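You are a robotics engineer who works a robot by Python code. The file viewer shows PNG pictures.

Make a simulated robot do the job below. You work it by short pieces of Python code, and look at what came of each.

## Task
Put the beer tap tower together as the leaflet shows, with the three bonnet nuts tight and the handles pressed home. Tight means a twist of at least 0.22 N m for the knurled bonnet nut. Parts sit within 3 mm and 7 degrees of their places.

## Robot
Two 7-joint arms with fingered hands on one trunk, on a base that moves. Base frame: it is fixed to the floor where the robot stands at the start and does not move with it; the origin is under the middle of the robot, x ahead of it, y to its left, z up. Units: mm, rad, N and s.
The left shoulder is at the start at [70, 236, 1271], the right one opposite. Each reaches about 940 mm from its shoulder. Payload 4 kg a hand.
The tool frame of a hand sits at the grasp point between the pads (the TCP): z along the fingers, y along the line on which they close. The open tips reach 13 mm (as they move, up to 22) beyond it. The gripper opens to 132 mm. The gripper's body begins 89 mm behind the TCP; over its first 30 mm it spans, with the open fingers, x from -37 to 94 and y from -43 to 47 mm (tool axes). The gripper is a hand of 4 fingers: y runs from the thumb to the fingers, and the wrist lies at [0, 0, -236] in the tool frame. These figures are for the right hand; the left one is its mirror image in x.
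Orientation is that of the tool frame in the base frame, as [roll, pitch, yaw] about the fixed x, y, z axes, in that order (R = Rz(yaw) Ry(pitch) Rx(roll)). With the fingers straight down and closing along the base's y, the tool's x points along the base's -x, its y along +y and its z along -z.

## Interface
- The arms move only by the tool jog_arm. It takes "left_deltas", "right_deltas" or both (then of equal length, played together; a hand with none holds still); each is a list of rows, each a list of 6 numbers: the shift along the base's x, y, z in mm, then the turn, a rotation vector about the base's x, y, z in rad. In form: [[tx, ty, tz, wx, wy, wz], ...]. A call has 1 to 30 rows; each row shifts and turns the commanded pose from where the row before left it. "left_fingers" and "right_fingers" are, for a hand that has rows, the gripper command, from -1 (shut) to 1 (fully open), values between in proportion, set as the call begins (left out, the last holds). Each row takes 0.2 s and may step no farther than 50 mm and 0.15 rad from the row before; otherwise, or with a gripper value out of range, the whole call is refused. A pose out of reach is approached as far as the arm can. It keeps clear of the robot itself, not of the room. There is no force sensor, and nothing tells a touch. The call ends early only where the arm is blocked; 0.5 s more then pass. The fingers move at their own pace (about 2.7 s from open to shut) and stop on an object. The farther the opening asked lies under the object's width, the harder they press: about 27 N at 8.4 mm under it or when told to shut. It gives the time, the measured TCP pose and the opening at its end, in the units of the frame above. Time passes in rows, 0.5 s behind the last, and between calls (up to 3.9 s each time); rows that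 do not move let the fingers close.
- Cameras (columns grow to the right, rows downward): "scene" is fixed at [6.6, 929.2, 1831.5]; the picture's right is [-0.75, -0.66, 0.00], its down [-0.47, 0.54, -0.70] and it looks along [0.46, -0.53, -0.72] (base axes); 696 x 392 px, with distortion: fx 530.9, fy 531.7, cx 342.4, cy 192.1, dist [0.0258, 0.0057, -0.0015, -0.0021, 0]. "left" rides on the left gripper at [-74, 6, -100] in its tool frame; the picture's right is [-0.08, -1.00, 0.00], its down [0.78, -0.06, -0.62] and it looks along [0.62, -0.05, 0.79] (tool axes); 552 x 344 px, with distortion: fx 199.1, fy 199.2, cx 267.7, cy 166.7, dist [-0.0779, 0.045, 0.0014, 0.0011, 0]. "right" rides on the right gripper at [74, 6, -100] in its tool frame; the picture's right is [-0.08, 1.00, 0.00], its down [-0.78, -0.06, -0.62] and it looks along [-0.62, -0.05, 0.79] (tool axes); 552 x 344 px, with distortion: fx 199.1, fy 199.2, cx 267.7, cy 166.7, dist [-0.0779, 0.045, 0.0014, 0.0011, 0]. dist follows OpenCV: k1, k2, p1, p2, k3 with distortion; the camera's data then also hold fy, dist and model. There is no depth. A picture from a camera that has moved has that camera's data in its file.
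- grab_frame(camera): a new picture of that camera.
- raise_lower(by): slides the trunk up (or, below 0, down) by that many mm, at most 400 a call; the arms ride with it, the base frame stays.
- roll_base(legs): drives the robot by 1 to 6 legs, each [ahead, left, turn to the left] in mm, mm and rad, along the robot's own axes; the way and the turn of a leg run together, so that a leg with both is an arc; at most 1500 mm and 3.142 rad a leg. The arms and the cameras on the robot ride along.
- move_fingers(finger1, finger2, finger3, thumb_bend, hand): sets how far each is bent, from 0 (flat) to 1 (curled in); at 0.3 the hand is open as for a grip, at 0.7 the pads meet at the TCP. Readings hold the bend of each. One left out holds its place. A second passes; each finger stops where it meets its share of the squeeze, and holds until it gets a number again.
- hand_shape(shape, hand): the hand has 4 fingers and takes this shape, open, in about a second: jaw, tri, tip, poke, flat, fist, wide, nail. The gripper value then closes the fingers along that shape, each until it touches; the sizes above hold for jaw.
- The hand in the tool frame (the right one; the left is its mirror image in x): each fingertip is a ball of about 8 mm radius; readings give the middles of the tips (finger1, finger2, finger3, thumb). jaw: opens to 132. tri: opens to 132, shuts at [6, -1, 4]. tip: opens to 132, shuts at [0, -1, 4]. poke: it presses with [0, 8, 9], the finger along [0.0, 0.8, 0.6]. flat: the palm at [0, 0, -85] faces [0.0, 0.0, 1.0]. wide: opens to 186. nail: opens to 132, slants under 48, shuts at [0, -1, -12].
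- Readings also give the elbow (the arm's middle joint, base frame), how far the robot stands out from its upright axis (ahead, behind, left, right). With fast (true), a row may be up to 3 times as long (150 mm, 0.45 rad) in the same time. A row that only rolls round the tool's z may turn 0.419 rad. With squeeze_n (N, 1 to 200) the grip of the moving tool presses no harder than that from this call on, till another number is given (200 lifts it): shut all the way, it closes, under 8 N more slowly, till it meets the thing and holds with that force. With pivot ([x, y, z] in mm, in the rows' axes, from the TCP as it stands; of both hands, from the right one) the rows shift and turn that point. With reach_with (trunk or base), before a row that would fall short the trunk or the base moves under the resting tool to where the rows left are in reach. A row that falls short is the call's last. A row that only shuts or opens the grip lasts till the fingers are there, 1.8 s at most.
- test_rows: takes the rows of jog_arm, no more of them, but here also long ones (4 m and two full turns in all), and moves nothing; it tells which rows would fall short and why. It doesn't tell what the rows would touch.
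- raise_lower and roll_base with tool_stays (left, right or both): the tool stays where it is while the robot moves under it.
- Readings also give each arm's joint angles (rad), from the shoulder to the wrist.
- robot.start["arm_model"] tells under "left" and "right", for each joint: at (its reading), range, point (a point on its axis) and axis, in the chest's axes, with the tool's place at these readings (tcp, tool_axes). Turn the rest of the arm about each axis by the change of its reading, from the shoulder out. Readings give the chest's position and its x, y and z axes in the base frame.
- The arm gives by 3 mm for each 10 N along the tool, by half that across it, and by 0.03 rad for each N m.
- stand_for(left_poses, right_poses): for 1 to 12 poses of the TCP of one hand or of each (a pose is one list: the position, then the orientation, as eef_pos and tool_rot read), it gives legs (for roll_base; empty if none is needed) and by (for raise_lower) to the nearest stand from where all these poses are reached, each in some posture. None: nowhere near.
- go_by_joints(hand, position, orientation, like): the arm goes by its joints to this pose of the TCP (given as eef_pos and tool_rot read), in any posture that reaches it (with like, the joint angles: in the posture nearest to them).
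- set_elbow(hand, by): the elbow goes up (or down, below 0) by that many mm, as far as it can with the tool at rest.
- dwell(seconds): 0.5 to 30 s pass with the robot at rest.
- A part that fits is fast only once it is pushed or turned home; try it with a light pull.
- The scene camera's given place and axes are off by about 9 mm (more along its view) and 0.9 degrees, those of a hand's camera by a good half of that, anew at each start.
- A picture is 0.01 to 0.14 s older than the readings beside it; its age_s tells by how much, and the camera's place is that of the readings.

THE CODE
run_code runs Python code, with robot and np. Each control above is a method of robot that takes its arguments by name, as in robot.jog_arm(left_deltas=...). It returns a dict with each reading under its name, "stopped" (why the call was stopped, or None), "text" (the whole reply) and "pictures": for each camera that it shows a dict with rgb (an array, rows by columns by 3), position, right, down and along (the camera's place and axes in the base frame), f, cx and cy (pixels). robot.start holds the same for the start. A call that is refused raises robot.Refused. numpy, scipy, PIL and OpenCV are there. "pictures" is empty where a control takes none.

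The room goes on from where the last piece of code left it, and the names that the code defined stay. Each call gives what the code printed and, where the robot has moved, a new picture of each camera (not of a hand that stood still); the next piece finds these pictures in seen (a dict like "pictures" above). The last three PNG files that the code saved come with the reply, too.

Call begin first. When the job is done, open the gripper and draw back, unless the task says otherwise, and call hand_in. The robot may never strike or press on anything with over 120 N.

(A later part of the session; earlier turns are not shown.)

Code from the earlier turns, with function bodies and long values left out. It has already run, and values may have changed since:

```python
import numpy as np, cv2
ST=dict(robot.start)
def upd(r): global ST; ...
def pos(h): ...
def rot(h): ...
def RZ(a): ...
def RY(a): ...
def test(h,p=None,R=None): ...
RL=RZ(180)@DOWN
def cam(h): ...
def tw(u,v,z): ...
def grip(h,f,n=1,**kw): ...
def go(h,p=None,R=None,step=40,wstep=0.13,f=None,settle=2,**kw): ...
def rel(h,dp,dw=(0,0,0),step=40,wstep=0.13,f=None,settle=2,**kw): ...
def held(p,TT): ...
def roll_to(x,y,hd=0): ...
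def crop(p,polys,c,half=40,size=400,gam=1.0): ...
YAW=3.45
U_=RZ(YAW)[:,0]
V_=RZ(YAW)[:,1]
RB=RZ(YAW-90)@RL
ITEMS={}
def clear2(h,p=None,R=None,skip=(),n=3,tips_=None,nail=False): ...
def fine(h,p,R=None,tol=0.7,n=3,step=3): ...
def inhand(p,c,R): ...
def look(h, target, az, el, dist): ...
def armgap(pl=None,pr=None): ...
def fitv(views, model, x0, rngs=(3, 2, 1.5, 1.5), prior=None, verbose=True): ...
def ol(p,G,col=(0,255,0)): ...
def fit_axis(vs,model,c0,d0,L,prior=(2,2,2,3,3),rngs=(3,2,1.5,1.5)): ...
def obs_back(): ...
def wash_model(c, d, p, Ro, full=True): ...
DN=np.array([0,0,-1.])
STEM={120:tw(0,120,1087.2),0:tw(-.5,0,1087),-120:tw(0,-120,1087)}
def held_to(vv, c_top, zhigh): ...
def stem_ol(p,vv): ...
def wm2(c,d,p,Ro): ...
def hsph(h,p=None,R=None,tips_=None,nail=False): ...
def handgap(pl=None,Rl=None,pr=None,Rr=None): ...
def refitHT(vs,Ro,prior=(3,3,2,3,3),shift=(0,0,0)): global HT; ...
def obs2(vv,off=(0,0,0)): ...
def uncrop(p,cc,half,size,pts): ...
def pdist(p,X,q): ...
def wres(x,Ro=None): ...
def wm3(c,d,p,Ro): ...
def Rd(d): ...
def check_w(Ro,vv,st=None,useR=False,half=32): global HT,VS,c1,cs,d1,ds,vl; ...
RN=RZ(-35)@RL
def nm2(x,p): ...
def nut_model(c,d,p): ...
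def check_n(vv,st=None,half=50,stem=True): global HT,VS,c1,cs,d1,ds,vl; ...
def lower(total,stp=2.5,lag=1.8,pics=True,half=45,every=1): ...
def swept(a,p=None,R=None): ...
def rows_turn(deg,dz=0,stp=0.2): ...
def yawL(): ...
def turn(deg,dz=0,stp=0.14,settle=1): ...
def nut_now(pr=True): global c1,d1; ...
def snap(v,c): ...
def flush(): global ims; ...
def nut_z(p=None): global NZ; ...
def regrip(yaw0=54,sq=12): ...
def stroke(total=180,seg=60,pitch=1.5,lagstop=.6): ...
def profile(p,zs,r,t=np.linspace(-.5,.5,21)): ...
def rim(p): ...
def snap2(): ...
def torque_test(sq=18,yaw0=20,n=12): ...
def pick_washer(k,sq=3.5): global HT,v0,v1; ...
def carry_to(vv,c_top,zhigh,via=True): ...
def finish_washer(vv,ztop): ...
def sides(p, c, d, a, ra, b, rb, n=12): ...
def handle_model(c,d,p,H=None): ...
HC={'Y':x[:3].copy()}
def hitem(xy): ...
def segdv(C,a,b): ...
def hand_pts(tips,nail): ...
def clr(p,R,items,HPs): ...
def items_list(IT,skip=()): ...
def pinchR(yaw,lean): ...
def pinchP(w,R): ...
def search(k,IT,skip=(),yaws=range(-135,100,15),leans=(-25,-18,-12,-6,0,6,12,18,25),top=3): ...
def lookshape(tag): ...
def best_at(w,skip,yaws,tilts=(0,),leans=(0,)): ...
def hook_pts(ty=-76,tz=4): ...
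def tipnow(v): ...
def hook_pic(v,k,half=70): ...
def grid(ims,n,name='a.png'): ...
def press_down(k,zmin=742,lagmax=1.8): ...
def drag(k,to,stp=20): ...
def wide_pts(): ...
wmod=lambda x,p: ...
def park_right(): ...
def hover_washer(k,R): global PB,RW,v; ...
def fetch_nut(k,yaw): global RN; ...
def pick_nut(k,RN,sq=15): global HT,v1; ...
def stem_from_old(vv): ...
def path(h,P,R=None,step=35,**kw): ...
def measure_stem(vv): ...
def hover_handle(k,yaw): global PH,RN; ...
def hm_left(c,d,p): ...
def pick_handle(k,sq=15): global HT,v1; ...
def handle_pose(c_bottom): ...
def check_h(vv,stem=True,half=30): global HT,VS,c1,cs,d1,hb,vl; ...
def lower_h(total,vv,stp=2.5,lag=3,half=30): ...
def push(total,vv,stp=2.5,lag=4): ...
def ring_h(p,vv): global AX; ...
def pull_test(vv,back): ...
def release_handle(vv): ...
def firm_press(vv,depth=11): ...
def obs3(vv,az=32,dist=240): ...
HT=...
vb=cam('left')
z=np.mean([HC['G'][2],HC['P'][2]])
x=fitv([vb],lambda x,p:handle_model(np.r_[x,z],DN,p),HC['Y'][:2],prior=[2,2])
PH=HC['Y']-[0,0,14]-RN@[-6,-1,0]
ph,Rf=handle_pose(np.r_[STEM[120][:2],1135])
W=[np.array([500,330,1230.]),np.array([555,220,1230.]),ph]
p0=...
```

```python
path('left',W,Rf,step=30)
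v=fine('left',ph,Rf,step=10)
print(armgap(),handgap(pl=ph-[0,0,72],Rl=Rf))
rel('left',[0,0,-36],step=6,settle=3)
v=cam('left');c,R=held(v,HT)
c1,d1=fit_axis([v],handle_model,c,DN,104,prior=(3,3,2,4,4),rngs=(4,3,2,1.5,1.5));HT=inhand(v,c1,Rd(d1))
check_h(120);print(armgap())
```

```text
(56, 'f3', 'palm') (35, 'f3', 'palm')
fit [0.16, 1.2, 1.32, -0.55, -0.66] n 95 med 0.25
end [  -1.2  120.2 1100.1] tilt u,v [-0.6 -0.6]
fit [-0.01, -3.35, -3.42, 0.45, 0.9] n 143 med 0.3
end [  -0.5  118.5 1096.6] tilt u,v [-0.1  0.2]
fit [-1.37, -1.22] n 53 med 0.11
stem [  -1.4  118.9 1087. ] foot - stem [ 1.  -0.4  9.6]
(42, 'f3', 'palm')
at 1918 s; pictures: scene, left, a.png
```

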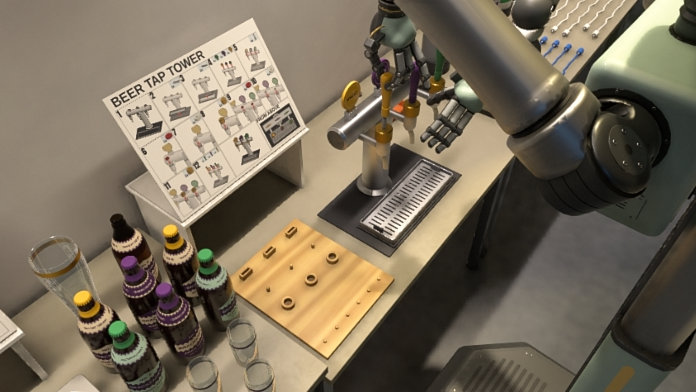

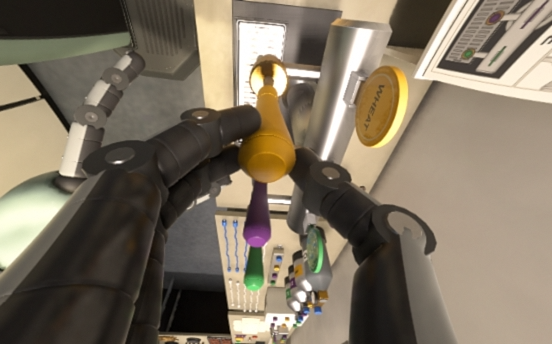

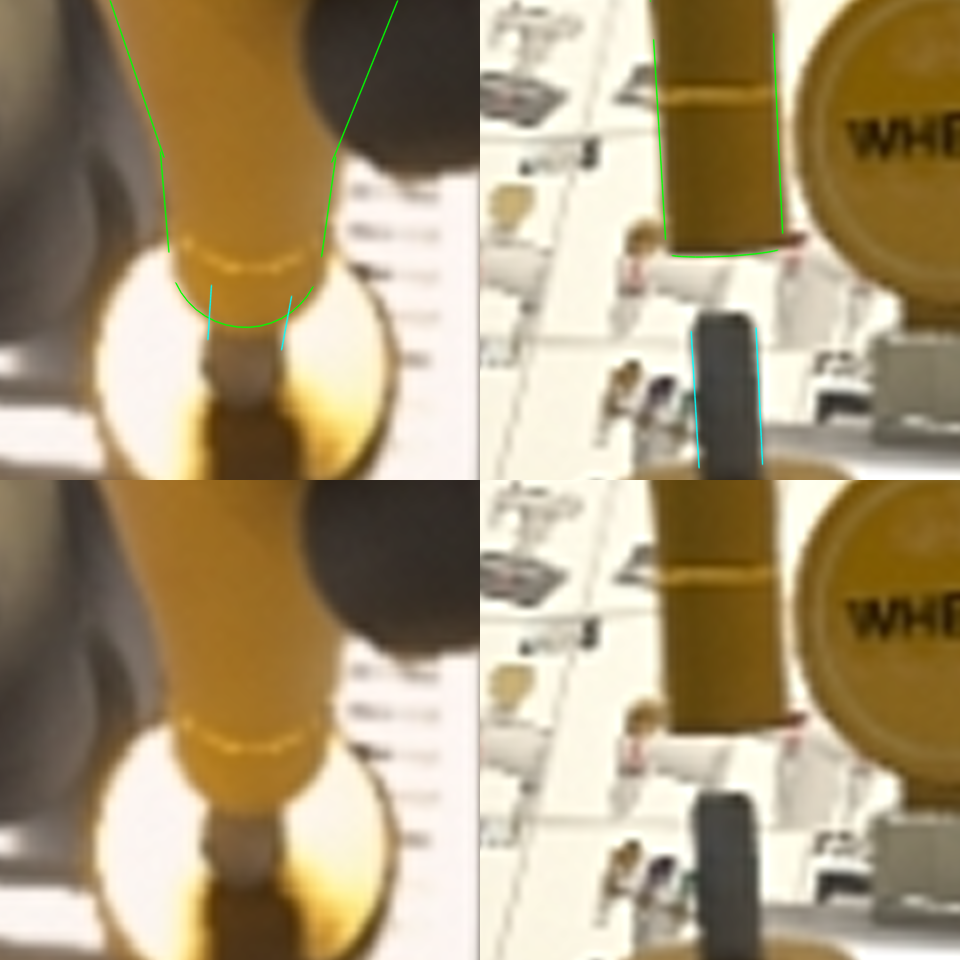

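```python
rel('left',-0.4*U_+0.8*V_+[0,0,-4.5],step=1.5,settle=3)
check_h(120,half=22)
```

```text
fit [-0.02, 0.25, 0.37, 0.3, -0.18] n 142 med 0.31
end [  -0.6  118.9 1093. ] tilt u,v [0.2 0.1]
fit [-2.59, -2.02] n 45 med 0.11
stem [  -2.7  118.1 1087. ] foot - stem [2.1 0.8 6. ]
at 1920 s; pictures: scene, left, a.png
```

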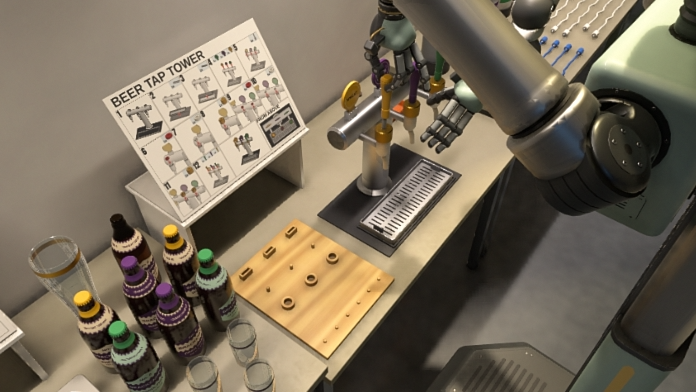

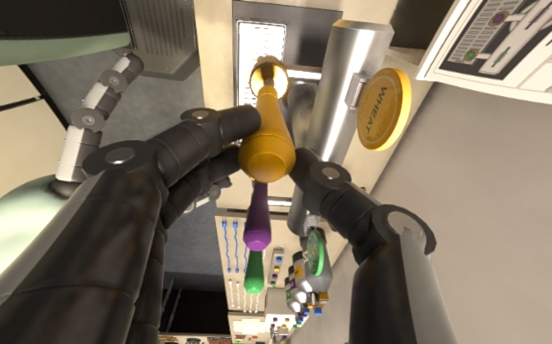

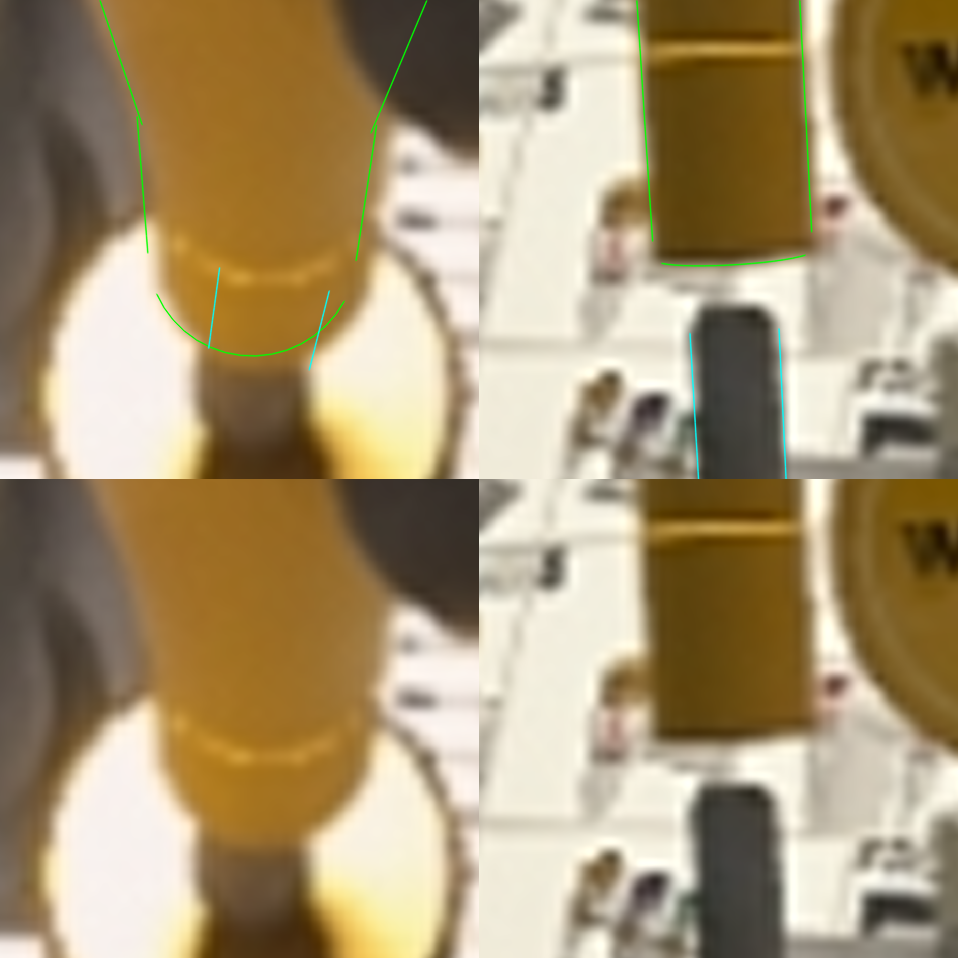

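```python
rel('left',0.6*U_+0.6*V_,step=1.5,settle=3)
lower_h(10,120)
```

```text
[(1089.8, -1.0), (1087.9, -0.4), (1085.2, -0.6), (1083.0, -0.3)] [  -0.5  120.4 1187. ] [[-22.4, 11.3, 5.2], [0.7, 18.0, 5.5], [23.0, 77.0, 3.8], [-0.1, -21.4, 3.4]] (40, 'f3', 'palm')
at 1924 s; pictures: scene, left, a.png
```

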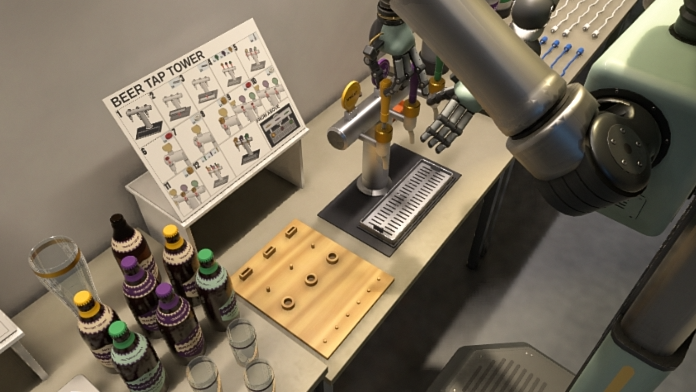

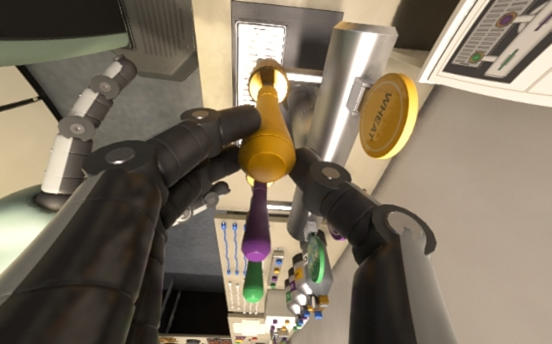

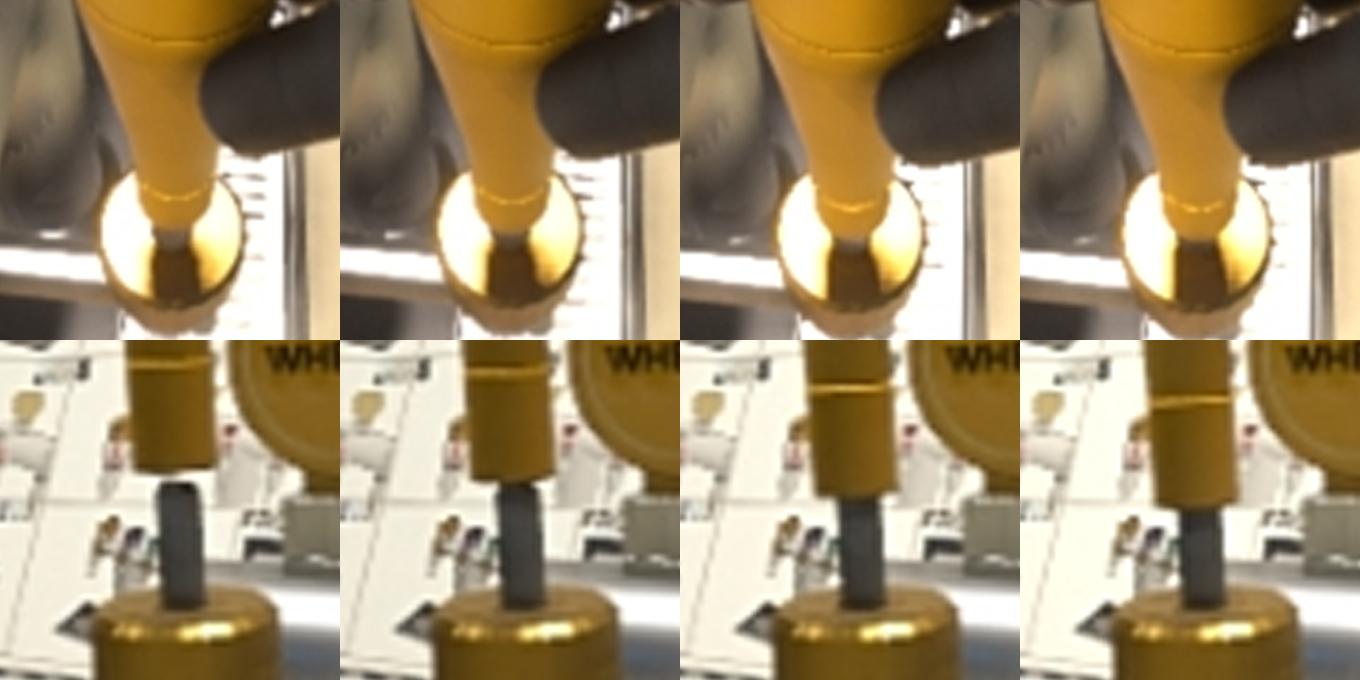

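```python
l=push(25,120);print(l,ring_h(cam('right'),120))
```

```text
tcp [  -0.9  115.8 1175. ] lag 0.6 foot z, over nut (1102.82, 42.09) [ -0.1 -21.4   3.4]
tcp [  -0.8  114.6 1172. ] lag 0.1 foot z, over nut (1100.43, 39.7) [ -0.1 -21.4   3.4]
tcp [  -0.3  114.5 1169.7] lag 0.3 foot z, over nut (1097.76, 37.04) [ -0.1 -21.4   3.4]
tcp [  -1.1  115.9 1167.3] lag 0.4 foot z, over nut (1094.99, 34.18) [ -0.1 -21.4   3.4]
tcp [  -1.2  114.5 1165.4] lag 1.0 foot z, over nut (1093.29, 32.55) [ -0.1 -21.4   3.4]
tcp [  -0.5  114.7 1162.5] lag 0.6 foot z, over nut (1090.67, 29.97) [ -0.1 -21.4   3.4]
tcp [  -0.2  114.8 1159.5] lag 0.1 foot z, over nut (1087.88, 27.11) [ -0.1 -21.4   3.4]
tcp [  -0.7  115.  1158. ] lag 1.1 foot z, over nut (1086.76, 26.01) [ -0.1 -21.4   3.4]
tcp [  -1.2  115.5 1158.9] lag 4.5 foot z, over nut (1086.72, 26.44) [ -0.1 -21.4   3.4]
(39, 'f3', 'f3')
4.53241357520551 (1086.73, 26.43)
at 1930 s; pictures: scene, left, a.png
```

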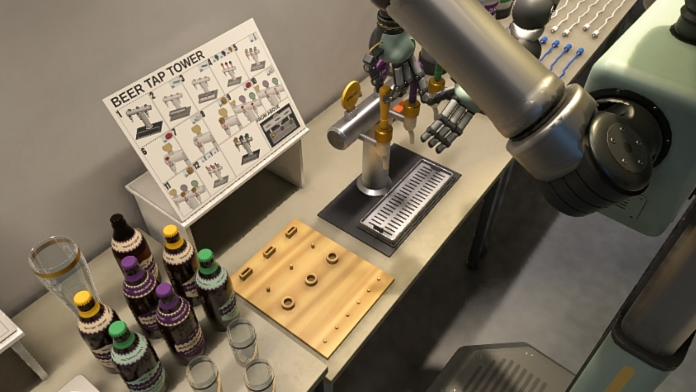

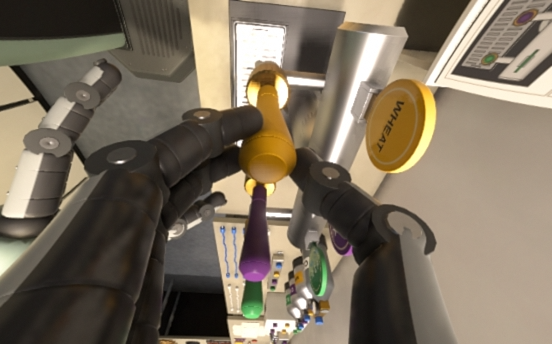

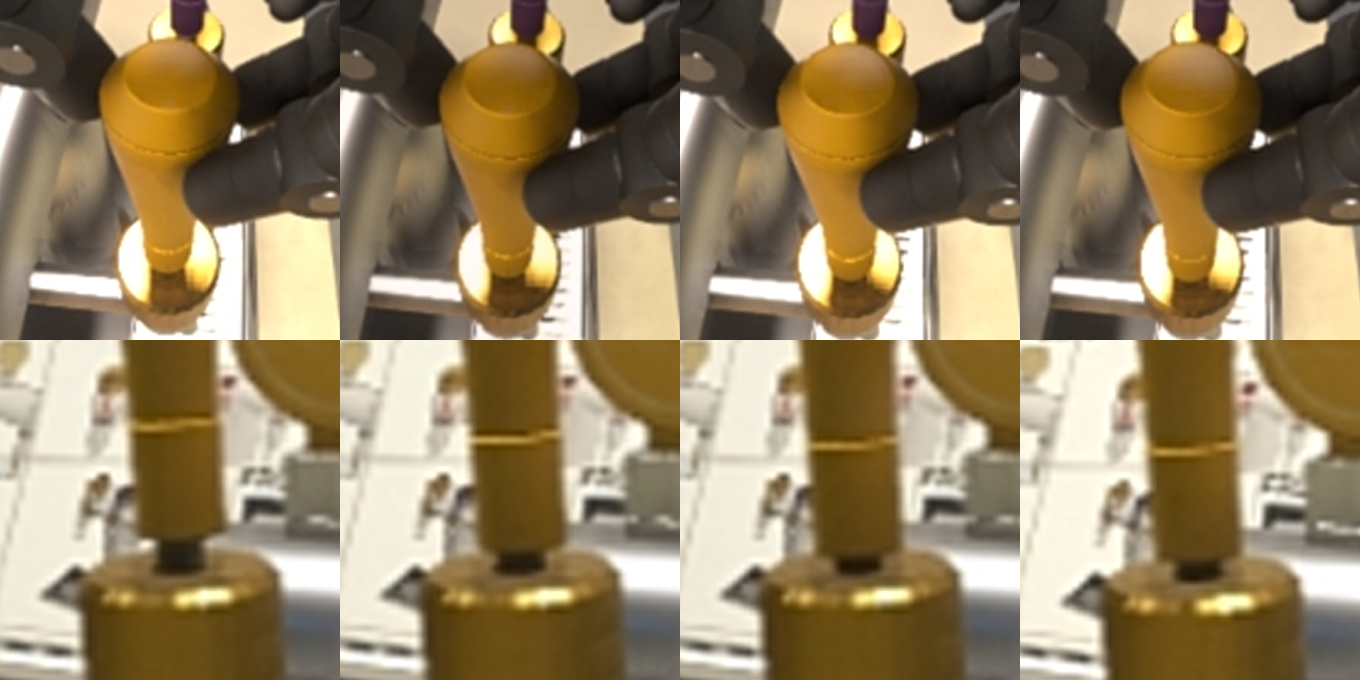

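```python
rel('left',[0,0,3.7],step=2,settle=1)
grip('left',-1,3,squeeze_n=27);upd(robot.dwell(seconds=1))
firm_press(120);print(armgap())
```

```text
start tcp z 1159.1 (1087.23, 26.84)
pressed tcp z 1156.6 (1086.47, 26.61)
eased tcp z 1159.5 (1087.49, 26.84)
pull 1.7 mm tcp z 1159.3 (1088.05, 27.33)
pressed tcp z 1157.0 (1086.68, 26.54)
eased tcp z 1159.0 (1087.06, 26.66)
(39, 'f3', 'palm')
at 1941 s; pictures: scene
```

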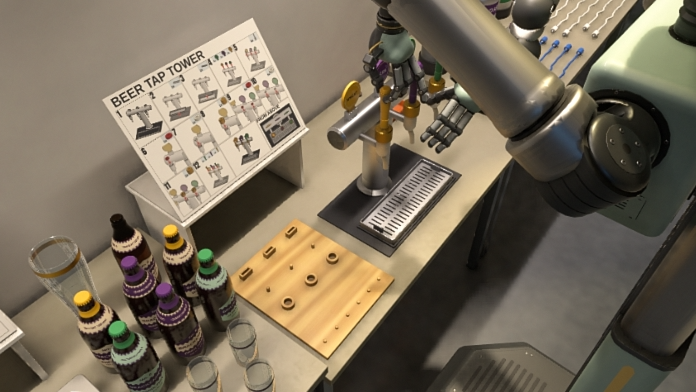

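```python
release_handle(120);print(pos('left'),armgap())
```

```text
released (1086.88, 26.6) [[-22.9, 30.8, 4.6], [0.2, 31.0, 5.8], [22.8, 103.4, -11.8], [0.0, -32.7, 4.1]]
fit [-0.81, -1.51, -3.96, 0.45, 1.12] n 153 med 0.25
end [   0.   120.5 1061.6] tilt u,v [0.5 1.1]
top [  -0.9  118.5 1165.5] (1086.84, 26.55)
[ 563.2  133.4 1218. ] (47, 'f3', 'palm')
at 1945 s; pictures: scene, left, a.png
```

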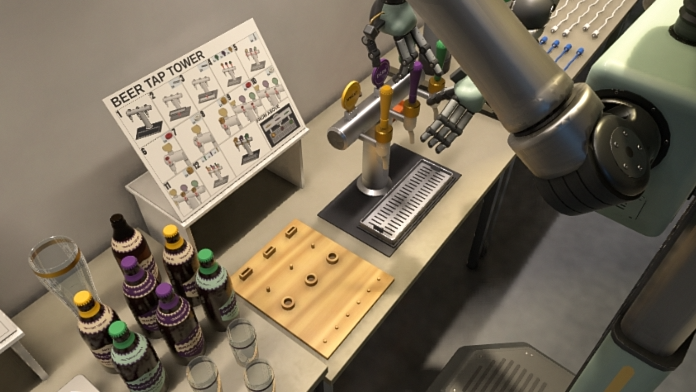

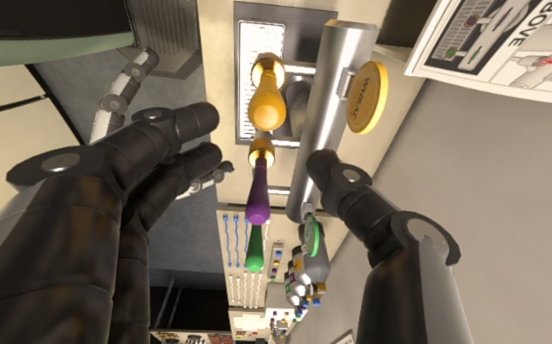

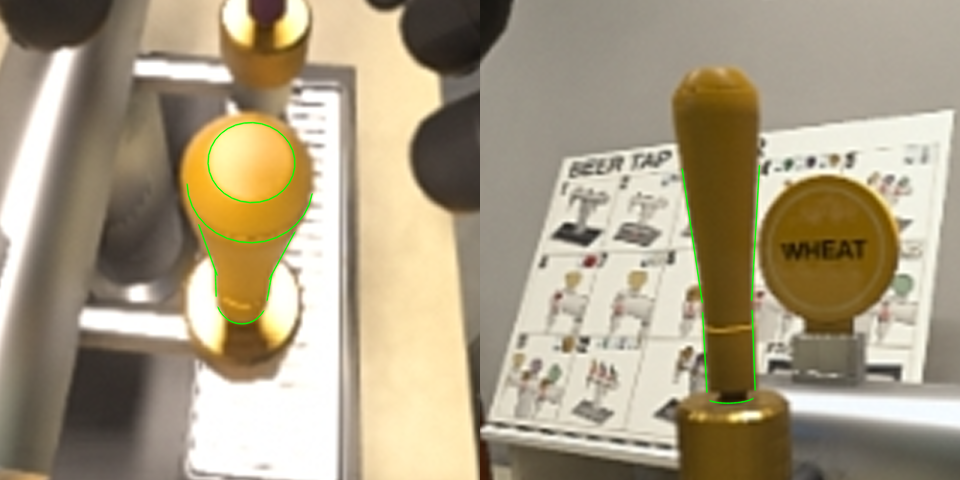

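```python
path('left',[pos('left')+[0,0,20],[470,290,1240]],RB)
grip('left',1,3)
rel('right',[-70,-20,-5],step=15)
pr,Rr=look('right',tw(30,0,1040),YAW,12,380);print(pr,clear2('right',pr,Rr),handgap(pr=pr,Rr=Rr),pos('right'))
```

```text
NOTE: ['right hand out of reach, approached as far as the arm can: row 2 (row 2: joint 4 at its end (1 is at the shoulder); short by 3.0 mm and 0.0 rad)']
[ 357.9   14.4 1086. ] [(172, 'f3', 'nutL'), (175, 'f3', 'H120'), (181, 'f3', 'tapL')] (198, 'f3', 'f3') [ 451.3   68.8 1084.3]
at 1951 s; pictures: scene, right, left
```

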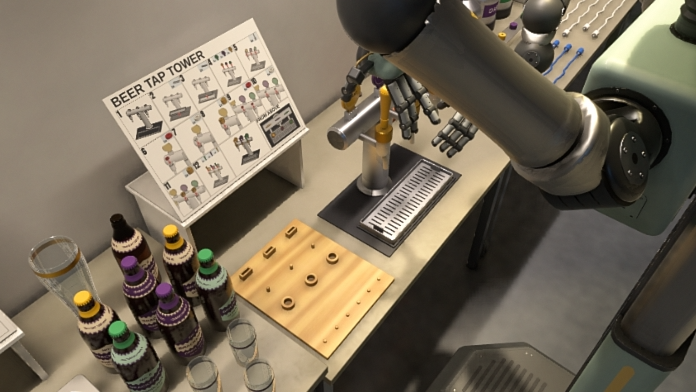

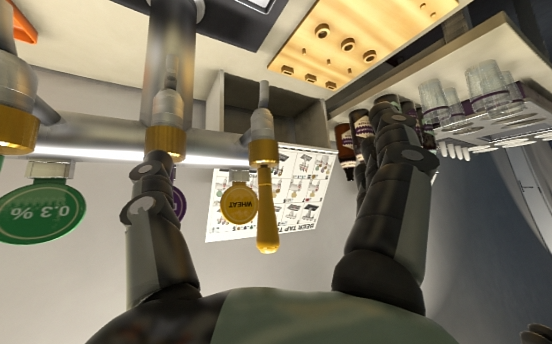

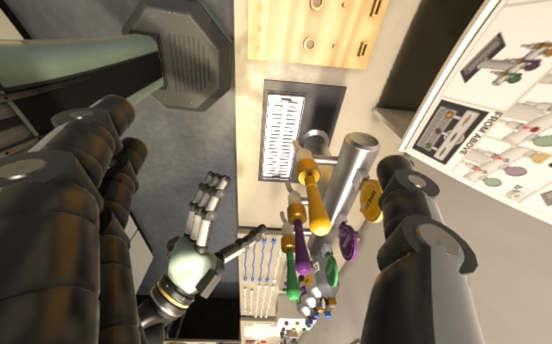

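```python
roll_to(-90,106,0)
print(pos('left'),pos('right'),ST['stopped'])
pr,Rr=look('right',tw(30,0,1030),YAW,12,370);print(pr,clear2('right',pr,Rr),handgap(pr=pr,Rr=Rr));test('right',pr,Rr)
```

```text
base [-86.0, 105.1, 0.009]
[ 359.9  289.9 1241.3] [ 343.1   71.1 1085.5] None
[ 367.7   14.5 1073.9] [(160, 'f3', 'nutL'), (167, 'f3', 'H120'), (169, 'f3', 'tapL')] (209, 'f3', 'palm')
every row is in reach
right fingertips at the last pose, as now bent (base frame): [[350.0, 87.0, 1055.0], [368.0, 88.0, 1070.0], [386.0, 89.0, 1084.0], [375.0, -62.0, 1071.0]]
at 1952 s; pictures: scene, right, left
```

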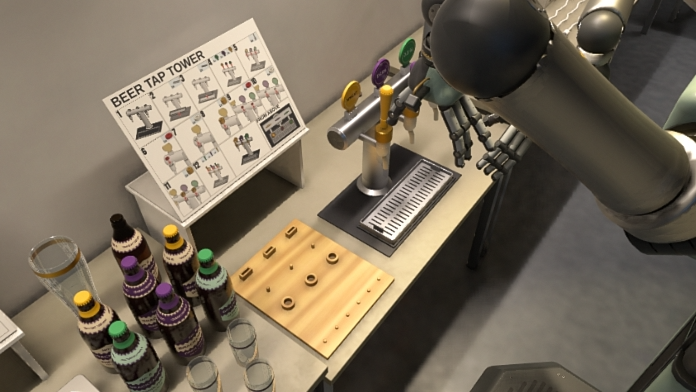

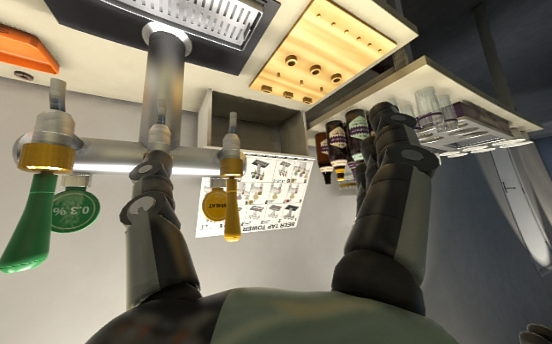

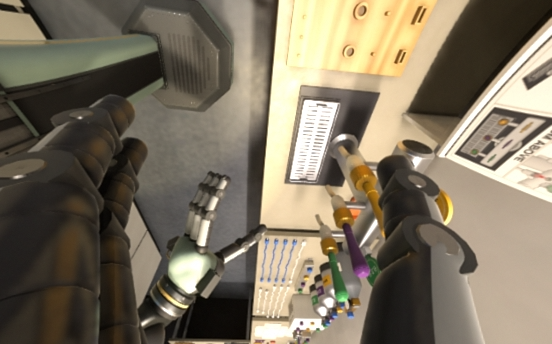

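```python
go('right',pr,Rr,step=20)
path('left',[[380,430,1200]],RB)
p=cam('right')
for vv in(120,0,-120):
    try: print(vv,ring_h(p,vv))
    except Exception as e: print(vv,e)
grid([crop(p,[],tw(30,0,1060),190,1000)],1,'b.png')
print(pos('left'),pos('right'),armgap())
```

```text
120 (1088.11, 26.79)
0 (1087.61, 26.34)
-120 (1087.8, 26.45)
[ 380.3  430.3 1199.3] [ 368.7   15.5 1074.5] (276, 'upper', 'fore')
at 1956 s; pictures: scene, right, left, b.png
```

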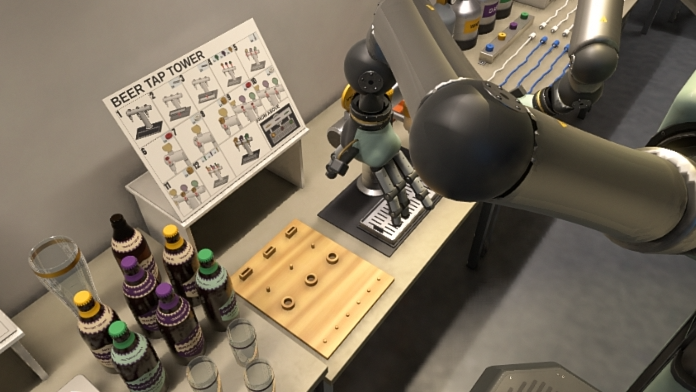

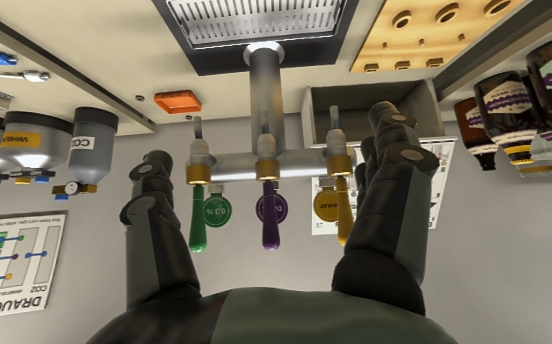

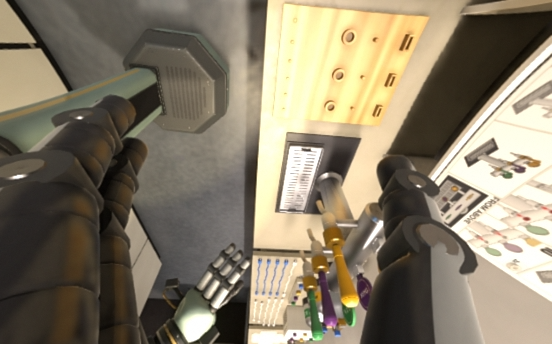

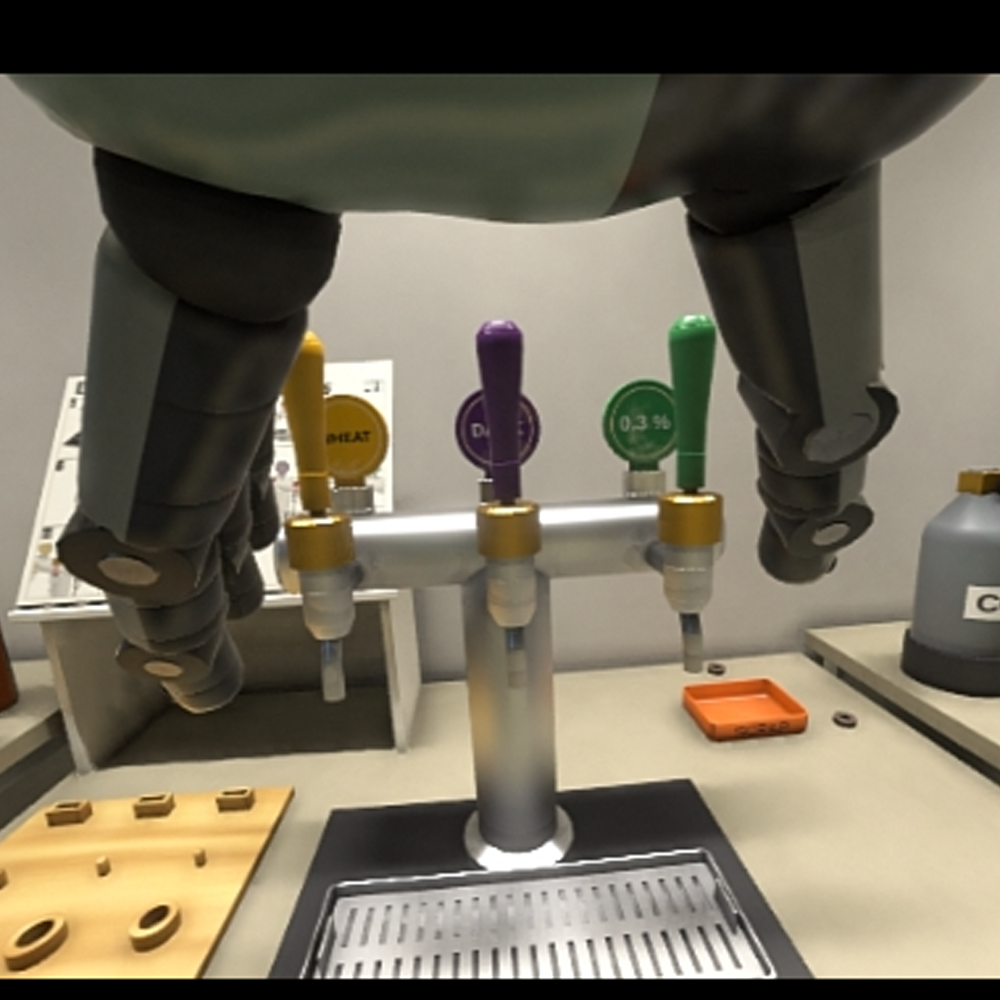

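```python
tg=np.array([850,430,1050.])
pl,Rl=look('left',tg,0,35,290);print(pl,clear2('left',pl,Rl));test('left',pl,Rl)
pr2,Rr2=look('right',tw(0,0,760),YAW,60,380);print(pr2,clear2('right',pr2,Rr2));test('right',pr2,Rr2)
print(np.round(Rl,2),np.round(rot('left'),2))
```

```text
[ 699.4  418.  1153.2] [(150, 'f3', 'bY'), (150, 'f4', 'leaflet'), (151, 'f1', 'barL')]
every row is in reach
left fingertips at the last pose, as now bent (base frame): [[678.0, 343.0, 1142.0], [700.0, 343.0, 1149.0], [717.0, 314.0, 1172.0], [699.0, 492.0, 1151.0]]
[442.4  19.4 971.4] [(59, 'palm', 'nutM'), (67, 'palm', 'H0'), (68, 'palm', 'tapM')]
every row is in reach
right fingertips at the last pose, as now bent (base frame): [[415.0, 91.0, 969.0], [437.0, 92.0, 965.0], [460.0, 93.0, 961.0], [446.0, -58.0, 968.0]]
[[ 1.  -0.   0.3]
 [-0.  -1.   0. ]
 [ 0.3 -0.  -1. ]] [[ 0.1 -1.  -0. ]
 [-1.  -0.1 -0. ]
 [ 0.   0.  -1. ]]
at 1956 s; pictures: scene
```

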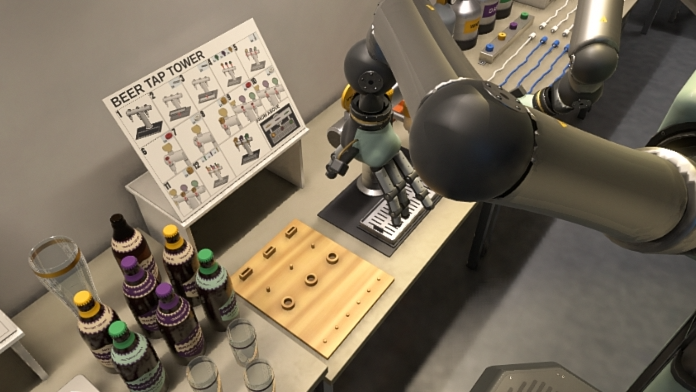

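```python
path('left',[[520,430,1200],pl],Rl,step=30);rel('left',[0,0,0],settle=2)
v=cam('left')
from PIL import Image
im=Image.fromarray(v['rgb']).rotate(180);im.resize((1380,860),Image.BICUBIC).save('a.png')
path('left',[[520,430,1200],[400,430,1150]],Rl,step=30)
pr2,Rr2=look('right',tw(0,0,760),YAW,48,400);print(pr2,clear2('right',pr2,Rr2))
go('right',pr2,Rr2,step=20);p=cam('right')
grid([crop(p,[],tw(0,0,760),190,900)],1,'b.png')
```

```text
[387.9  17.1 954.9] [(132, 'palm', 'nutM'), (136, 'f3', 'spoutL'), (138, 'palm', 'tapM')]
at 1970 s; pictures: scene, right, left, a.png, b.png
```

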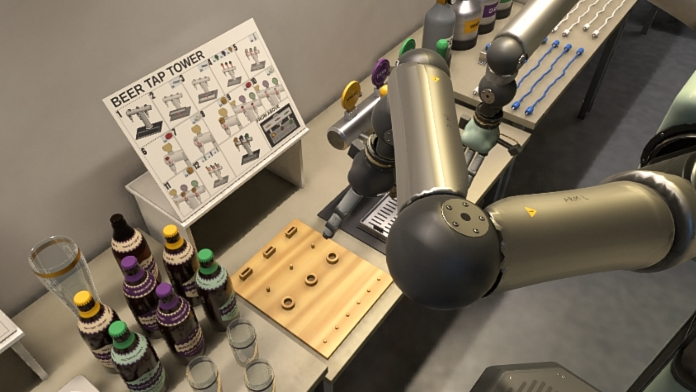

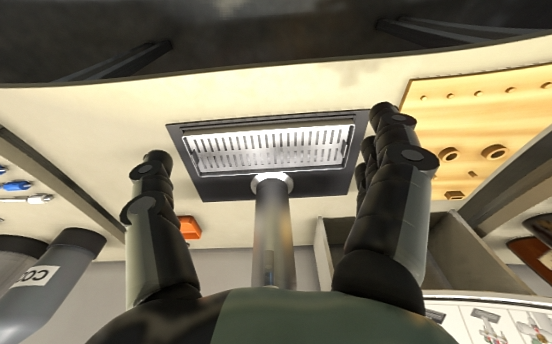

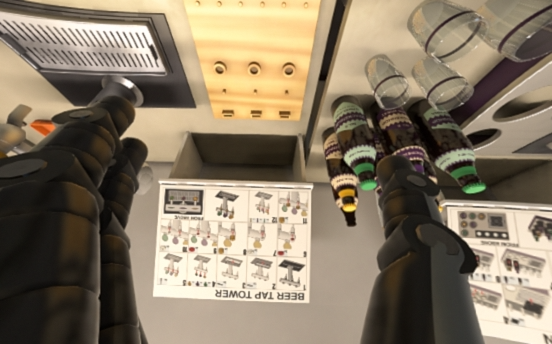

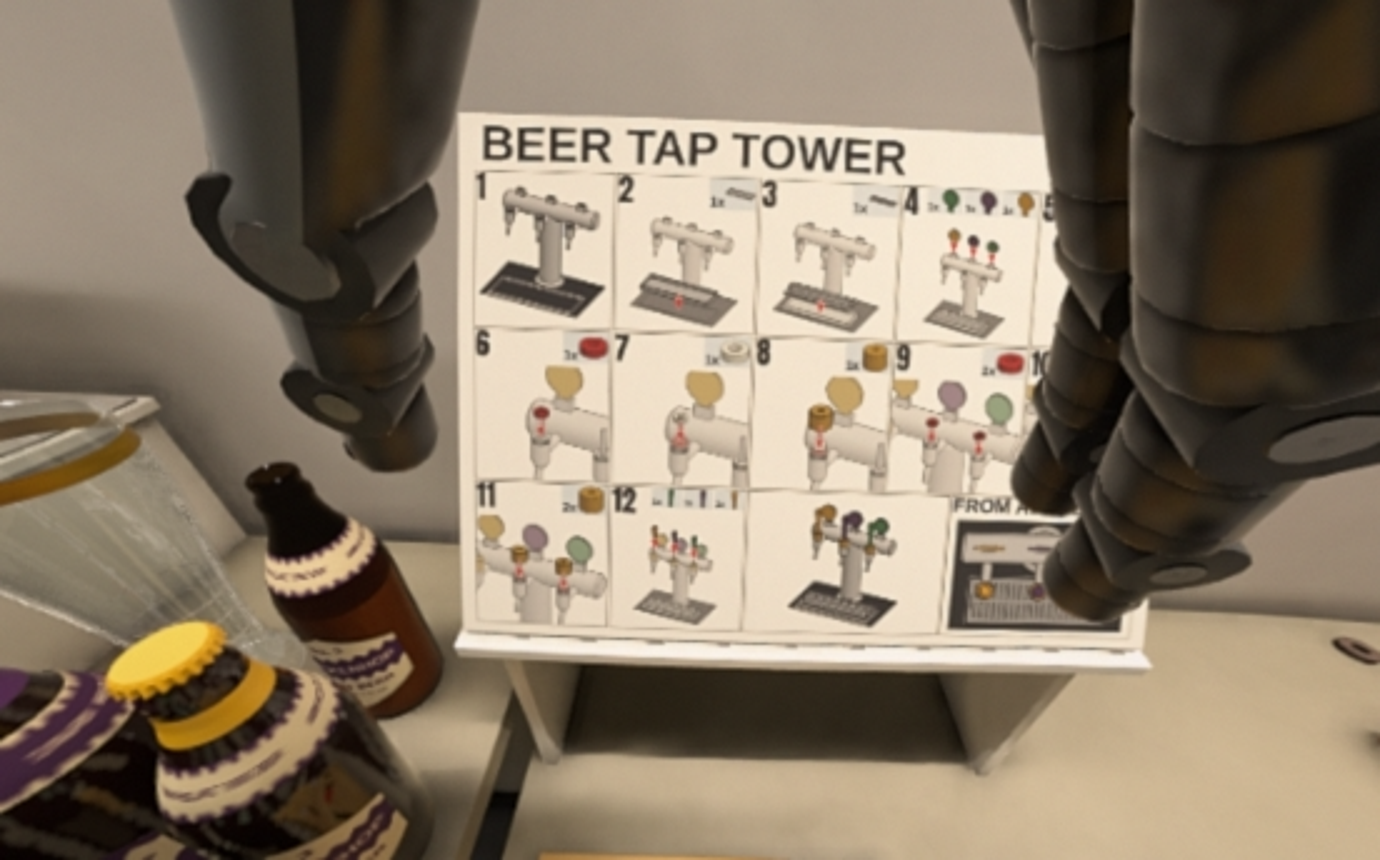

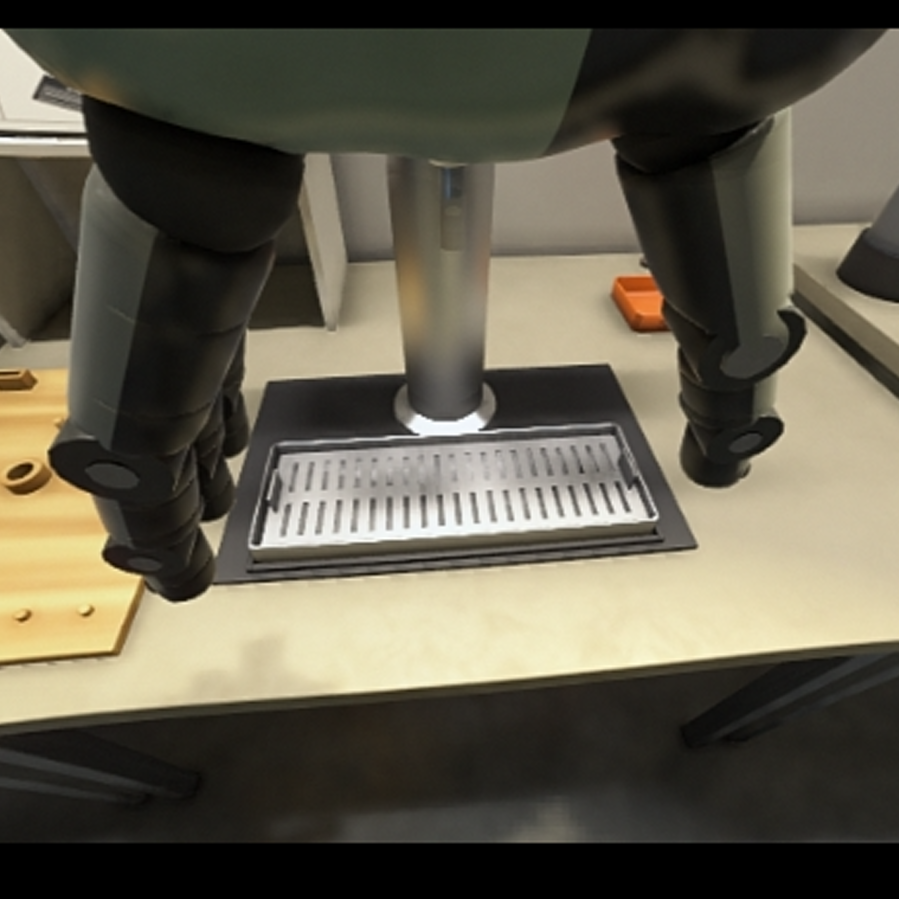

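```python
park_right()
path('left',[[330,400,1000]],RZ(-15)@RY(-8)@RL,step=30)
upd(robot.dwell(seconds=3))
print(pos('left'),pos('right'),clear2('left',n=1),clear2('right',n=1),armgap())
s=robot.grab_frame(camera='scene')['pictures']['scene']['rgb']
Image.fromarray(s[20:280,290:500]).resize((840,1040),Image.BICUBIC).save('a.png')
```

```text
[ 329.3  401.  1001.8] [ 302.6 -156.1 1012.8] [(260, 'f3', 'nutL')] [(243, 'f3', 'nutR')] (347, 'upper', 'upper')
at 1977 s; pictures: scene, right, left, a.png
```

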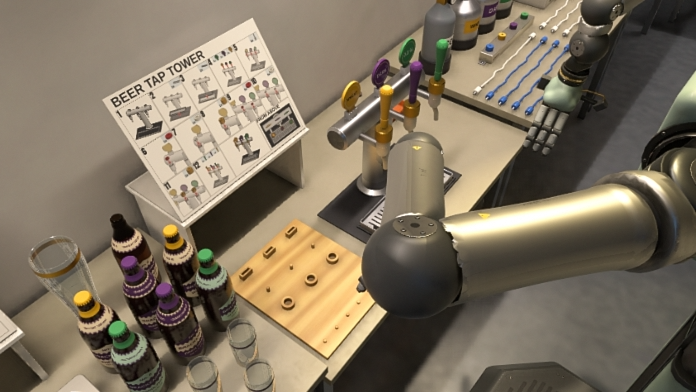

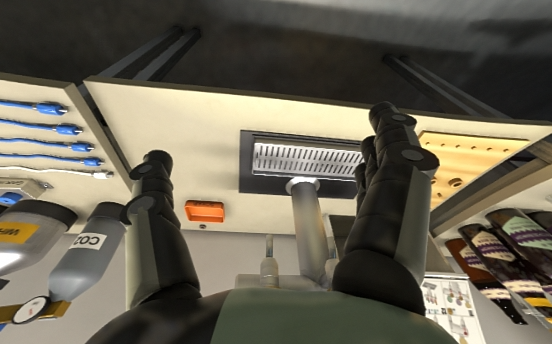

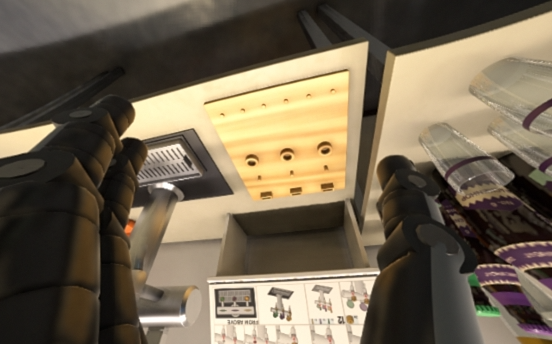

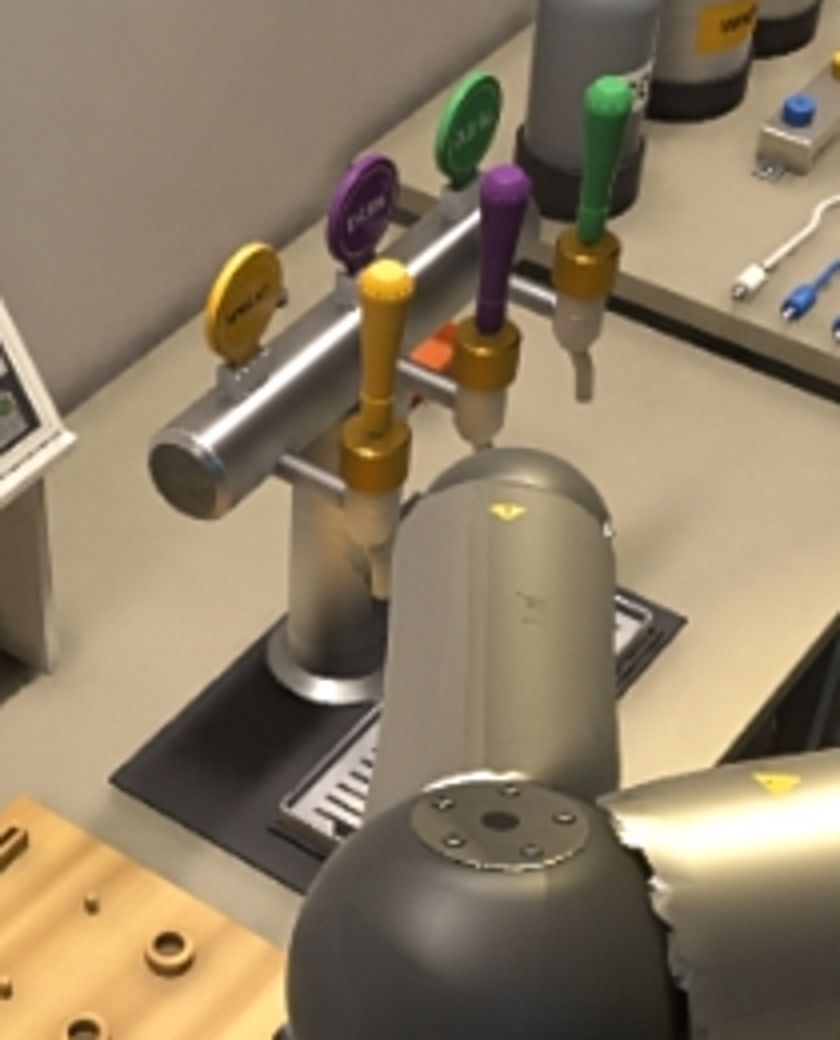

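Request:
hand_in()

```text
Handed in.
```

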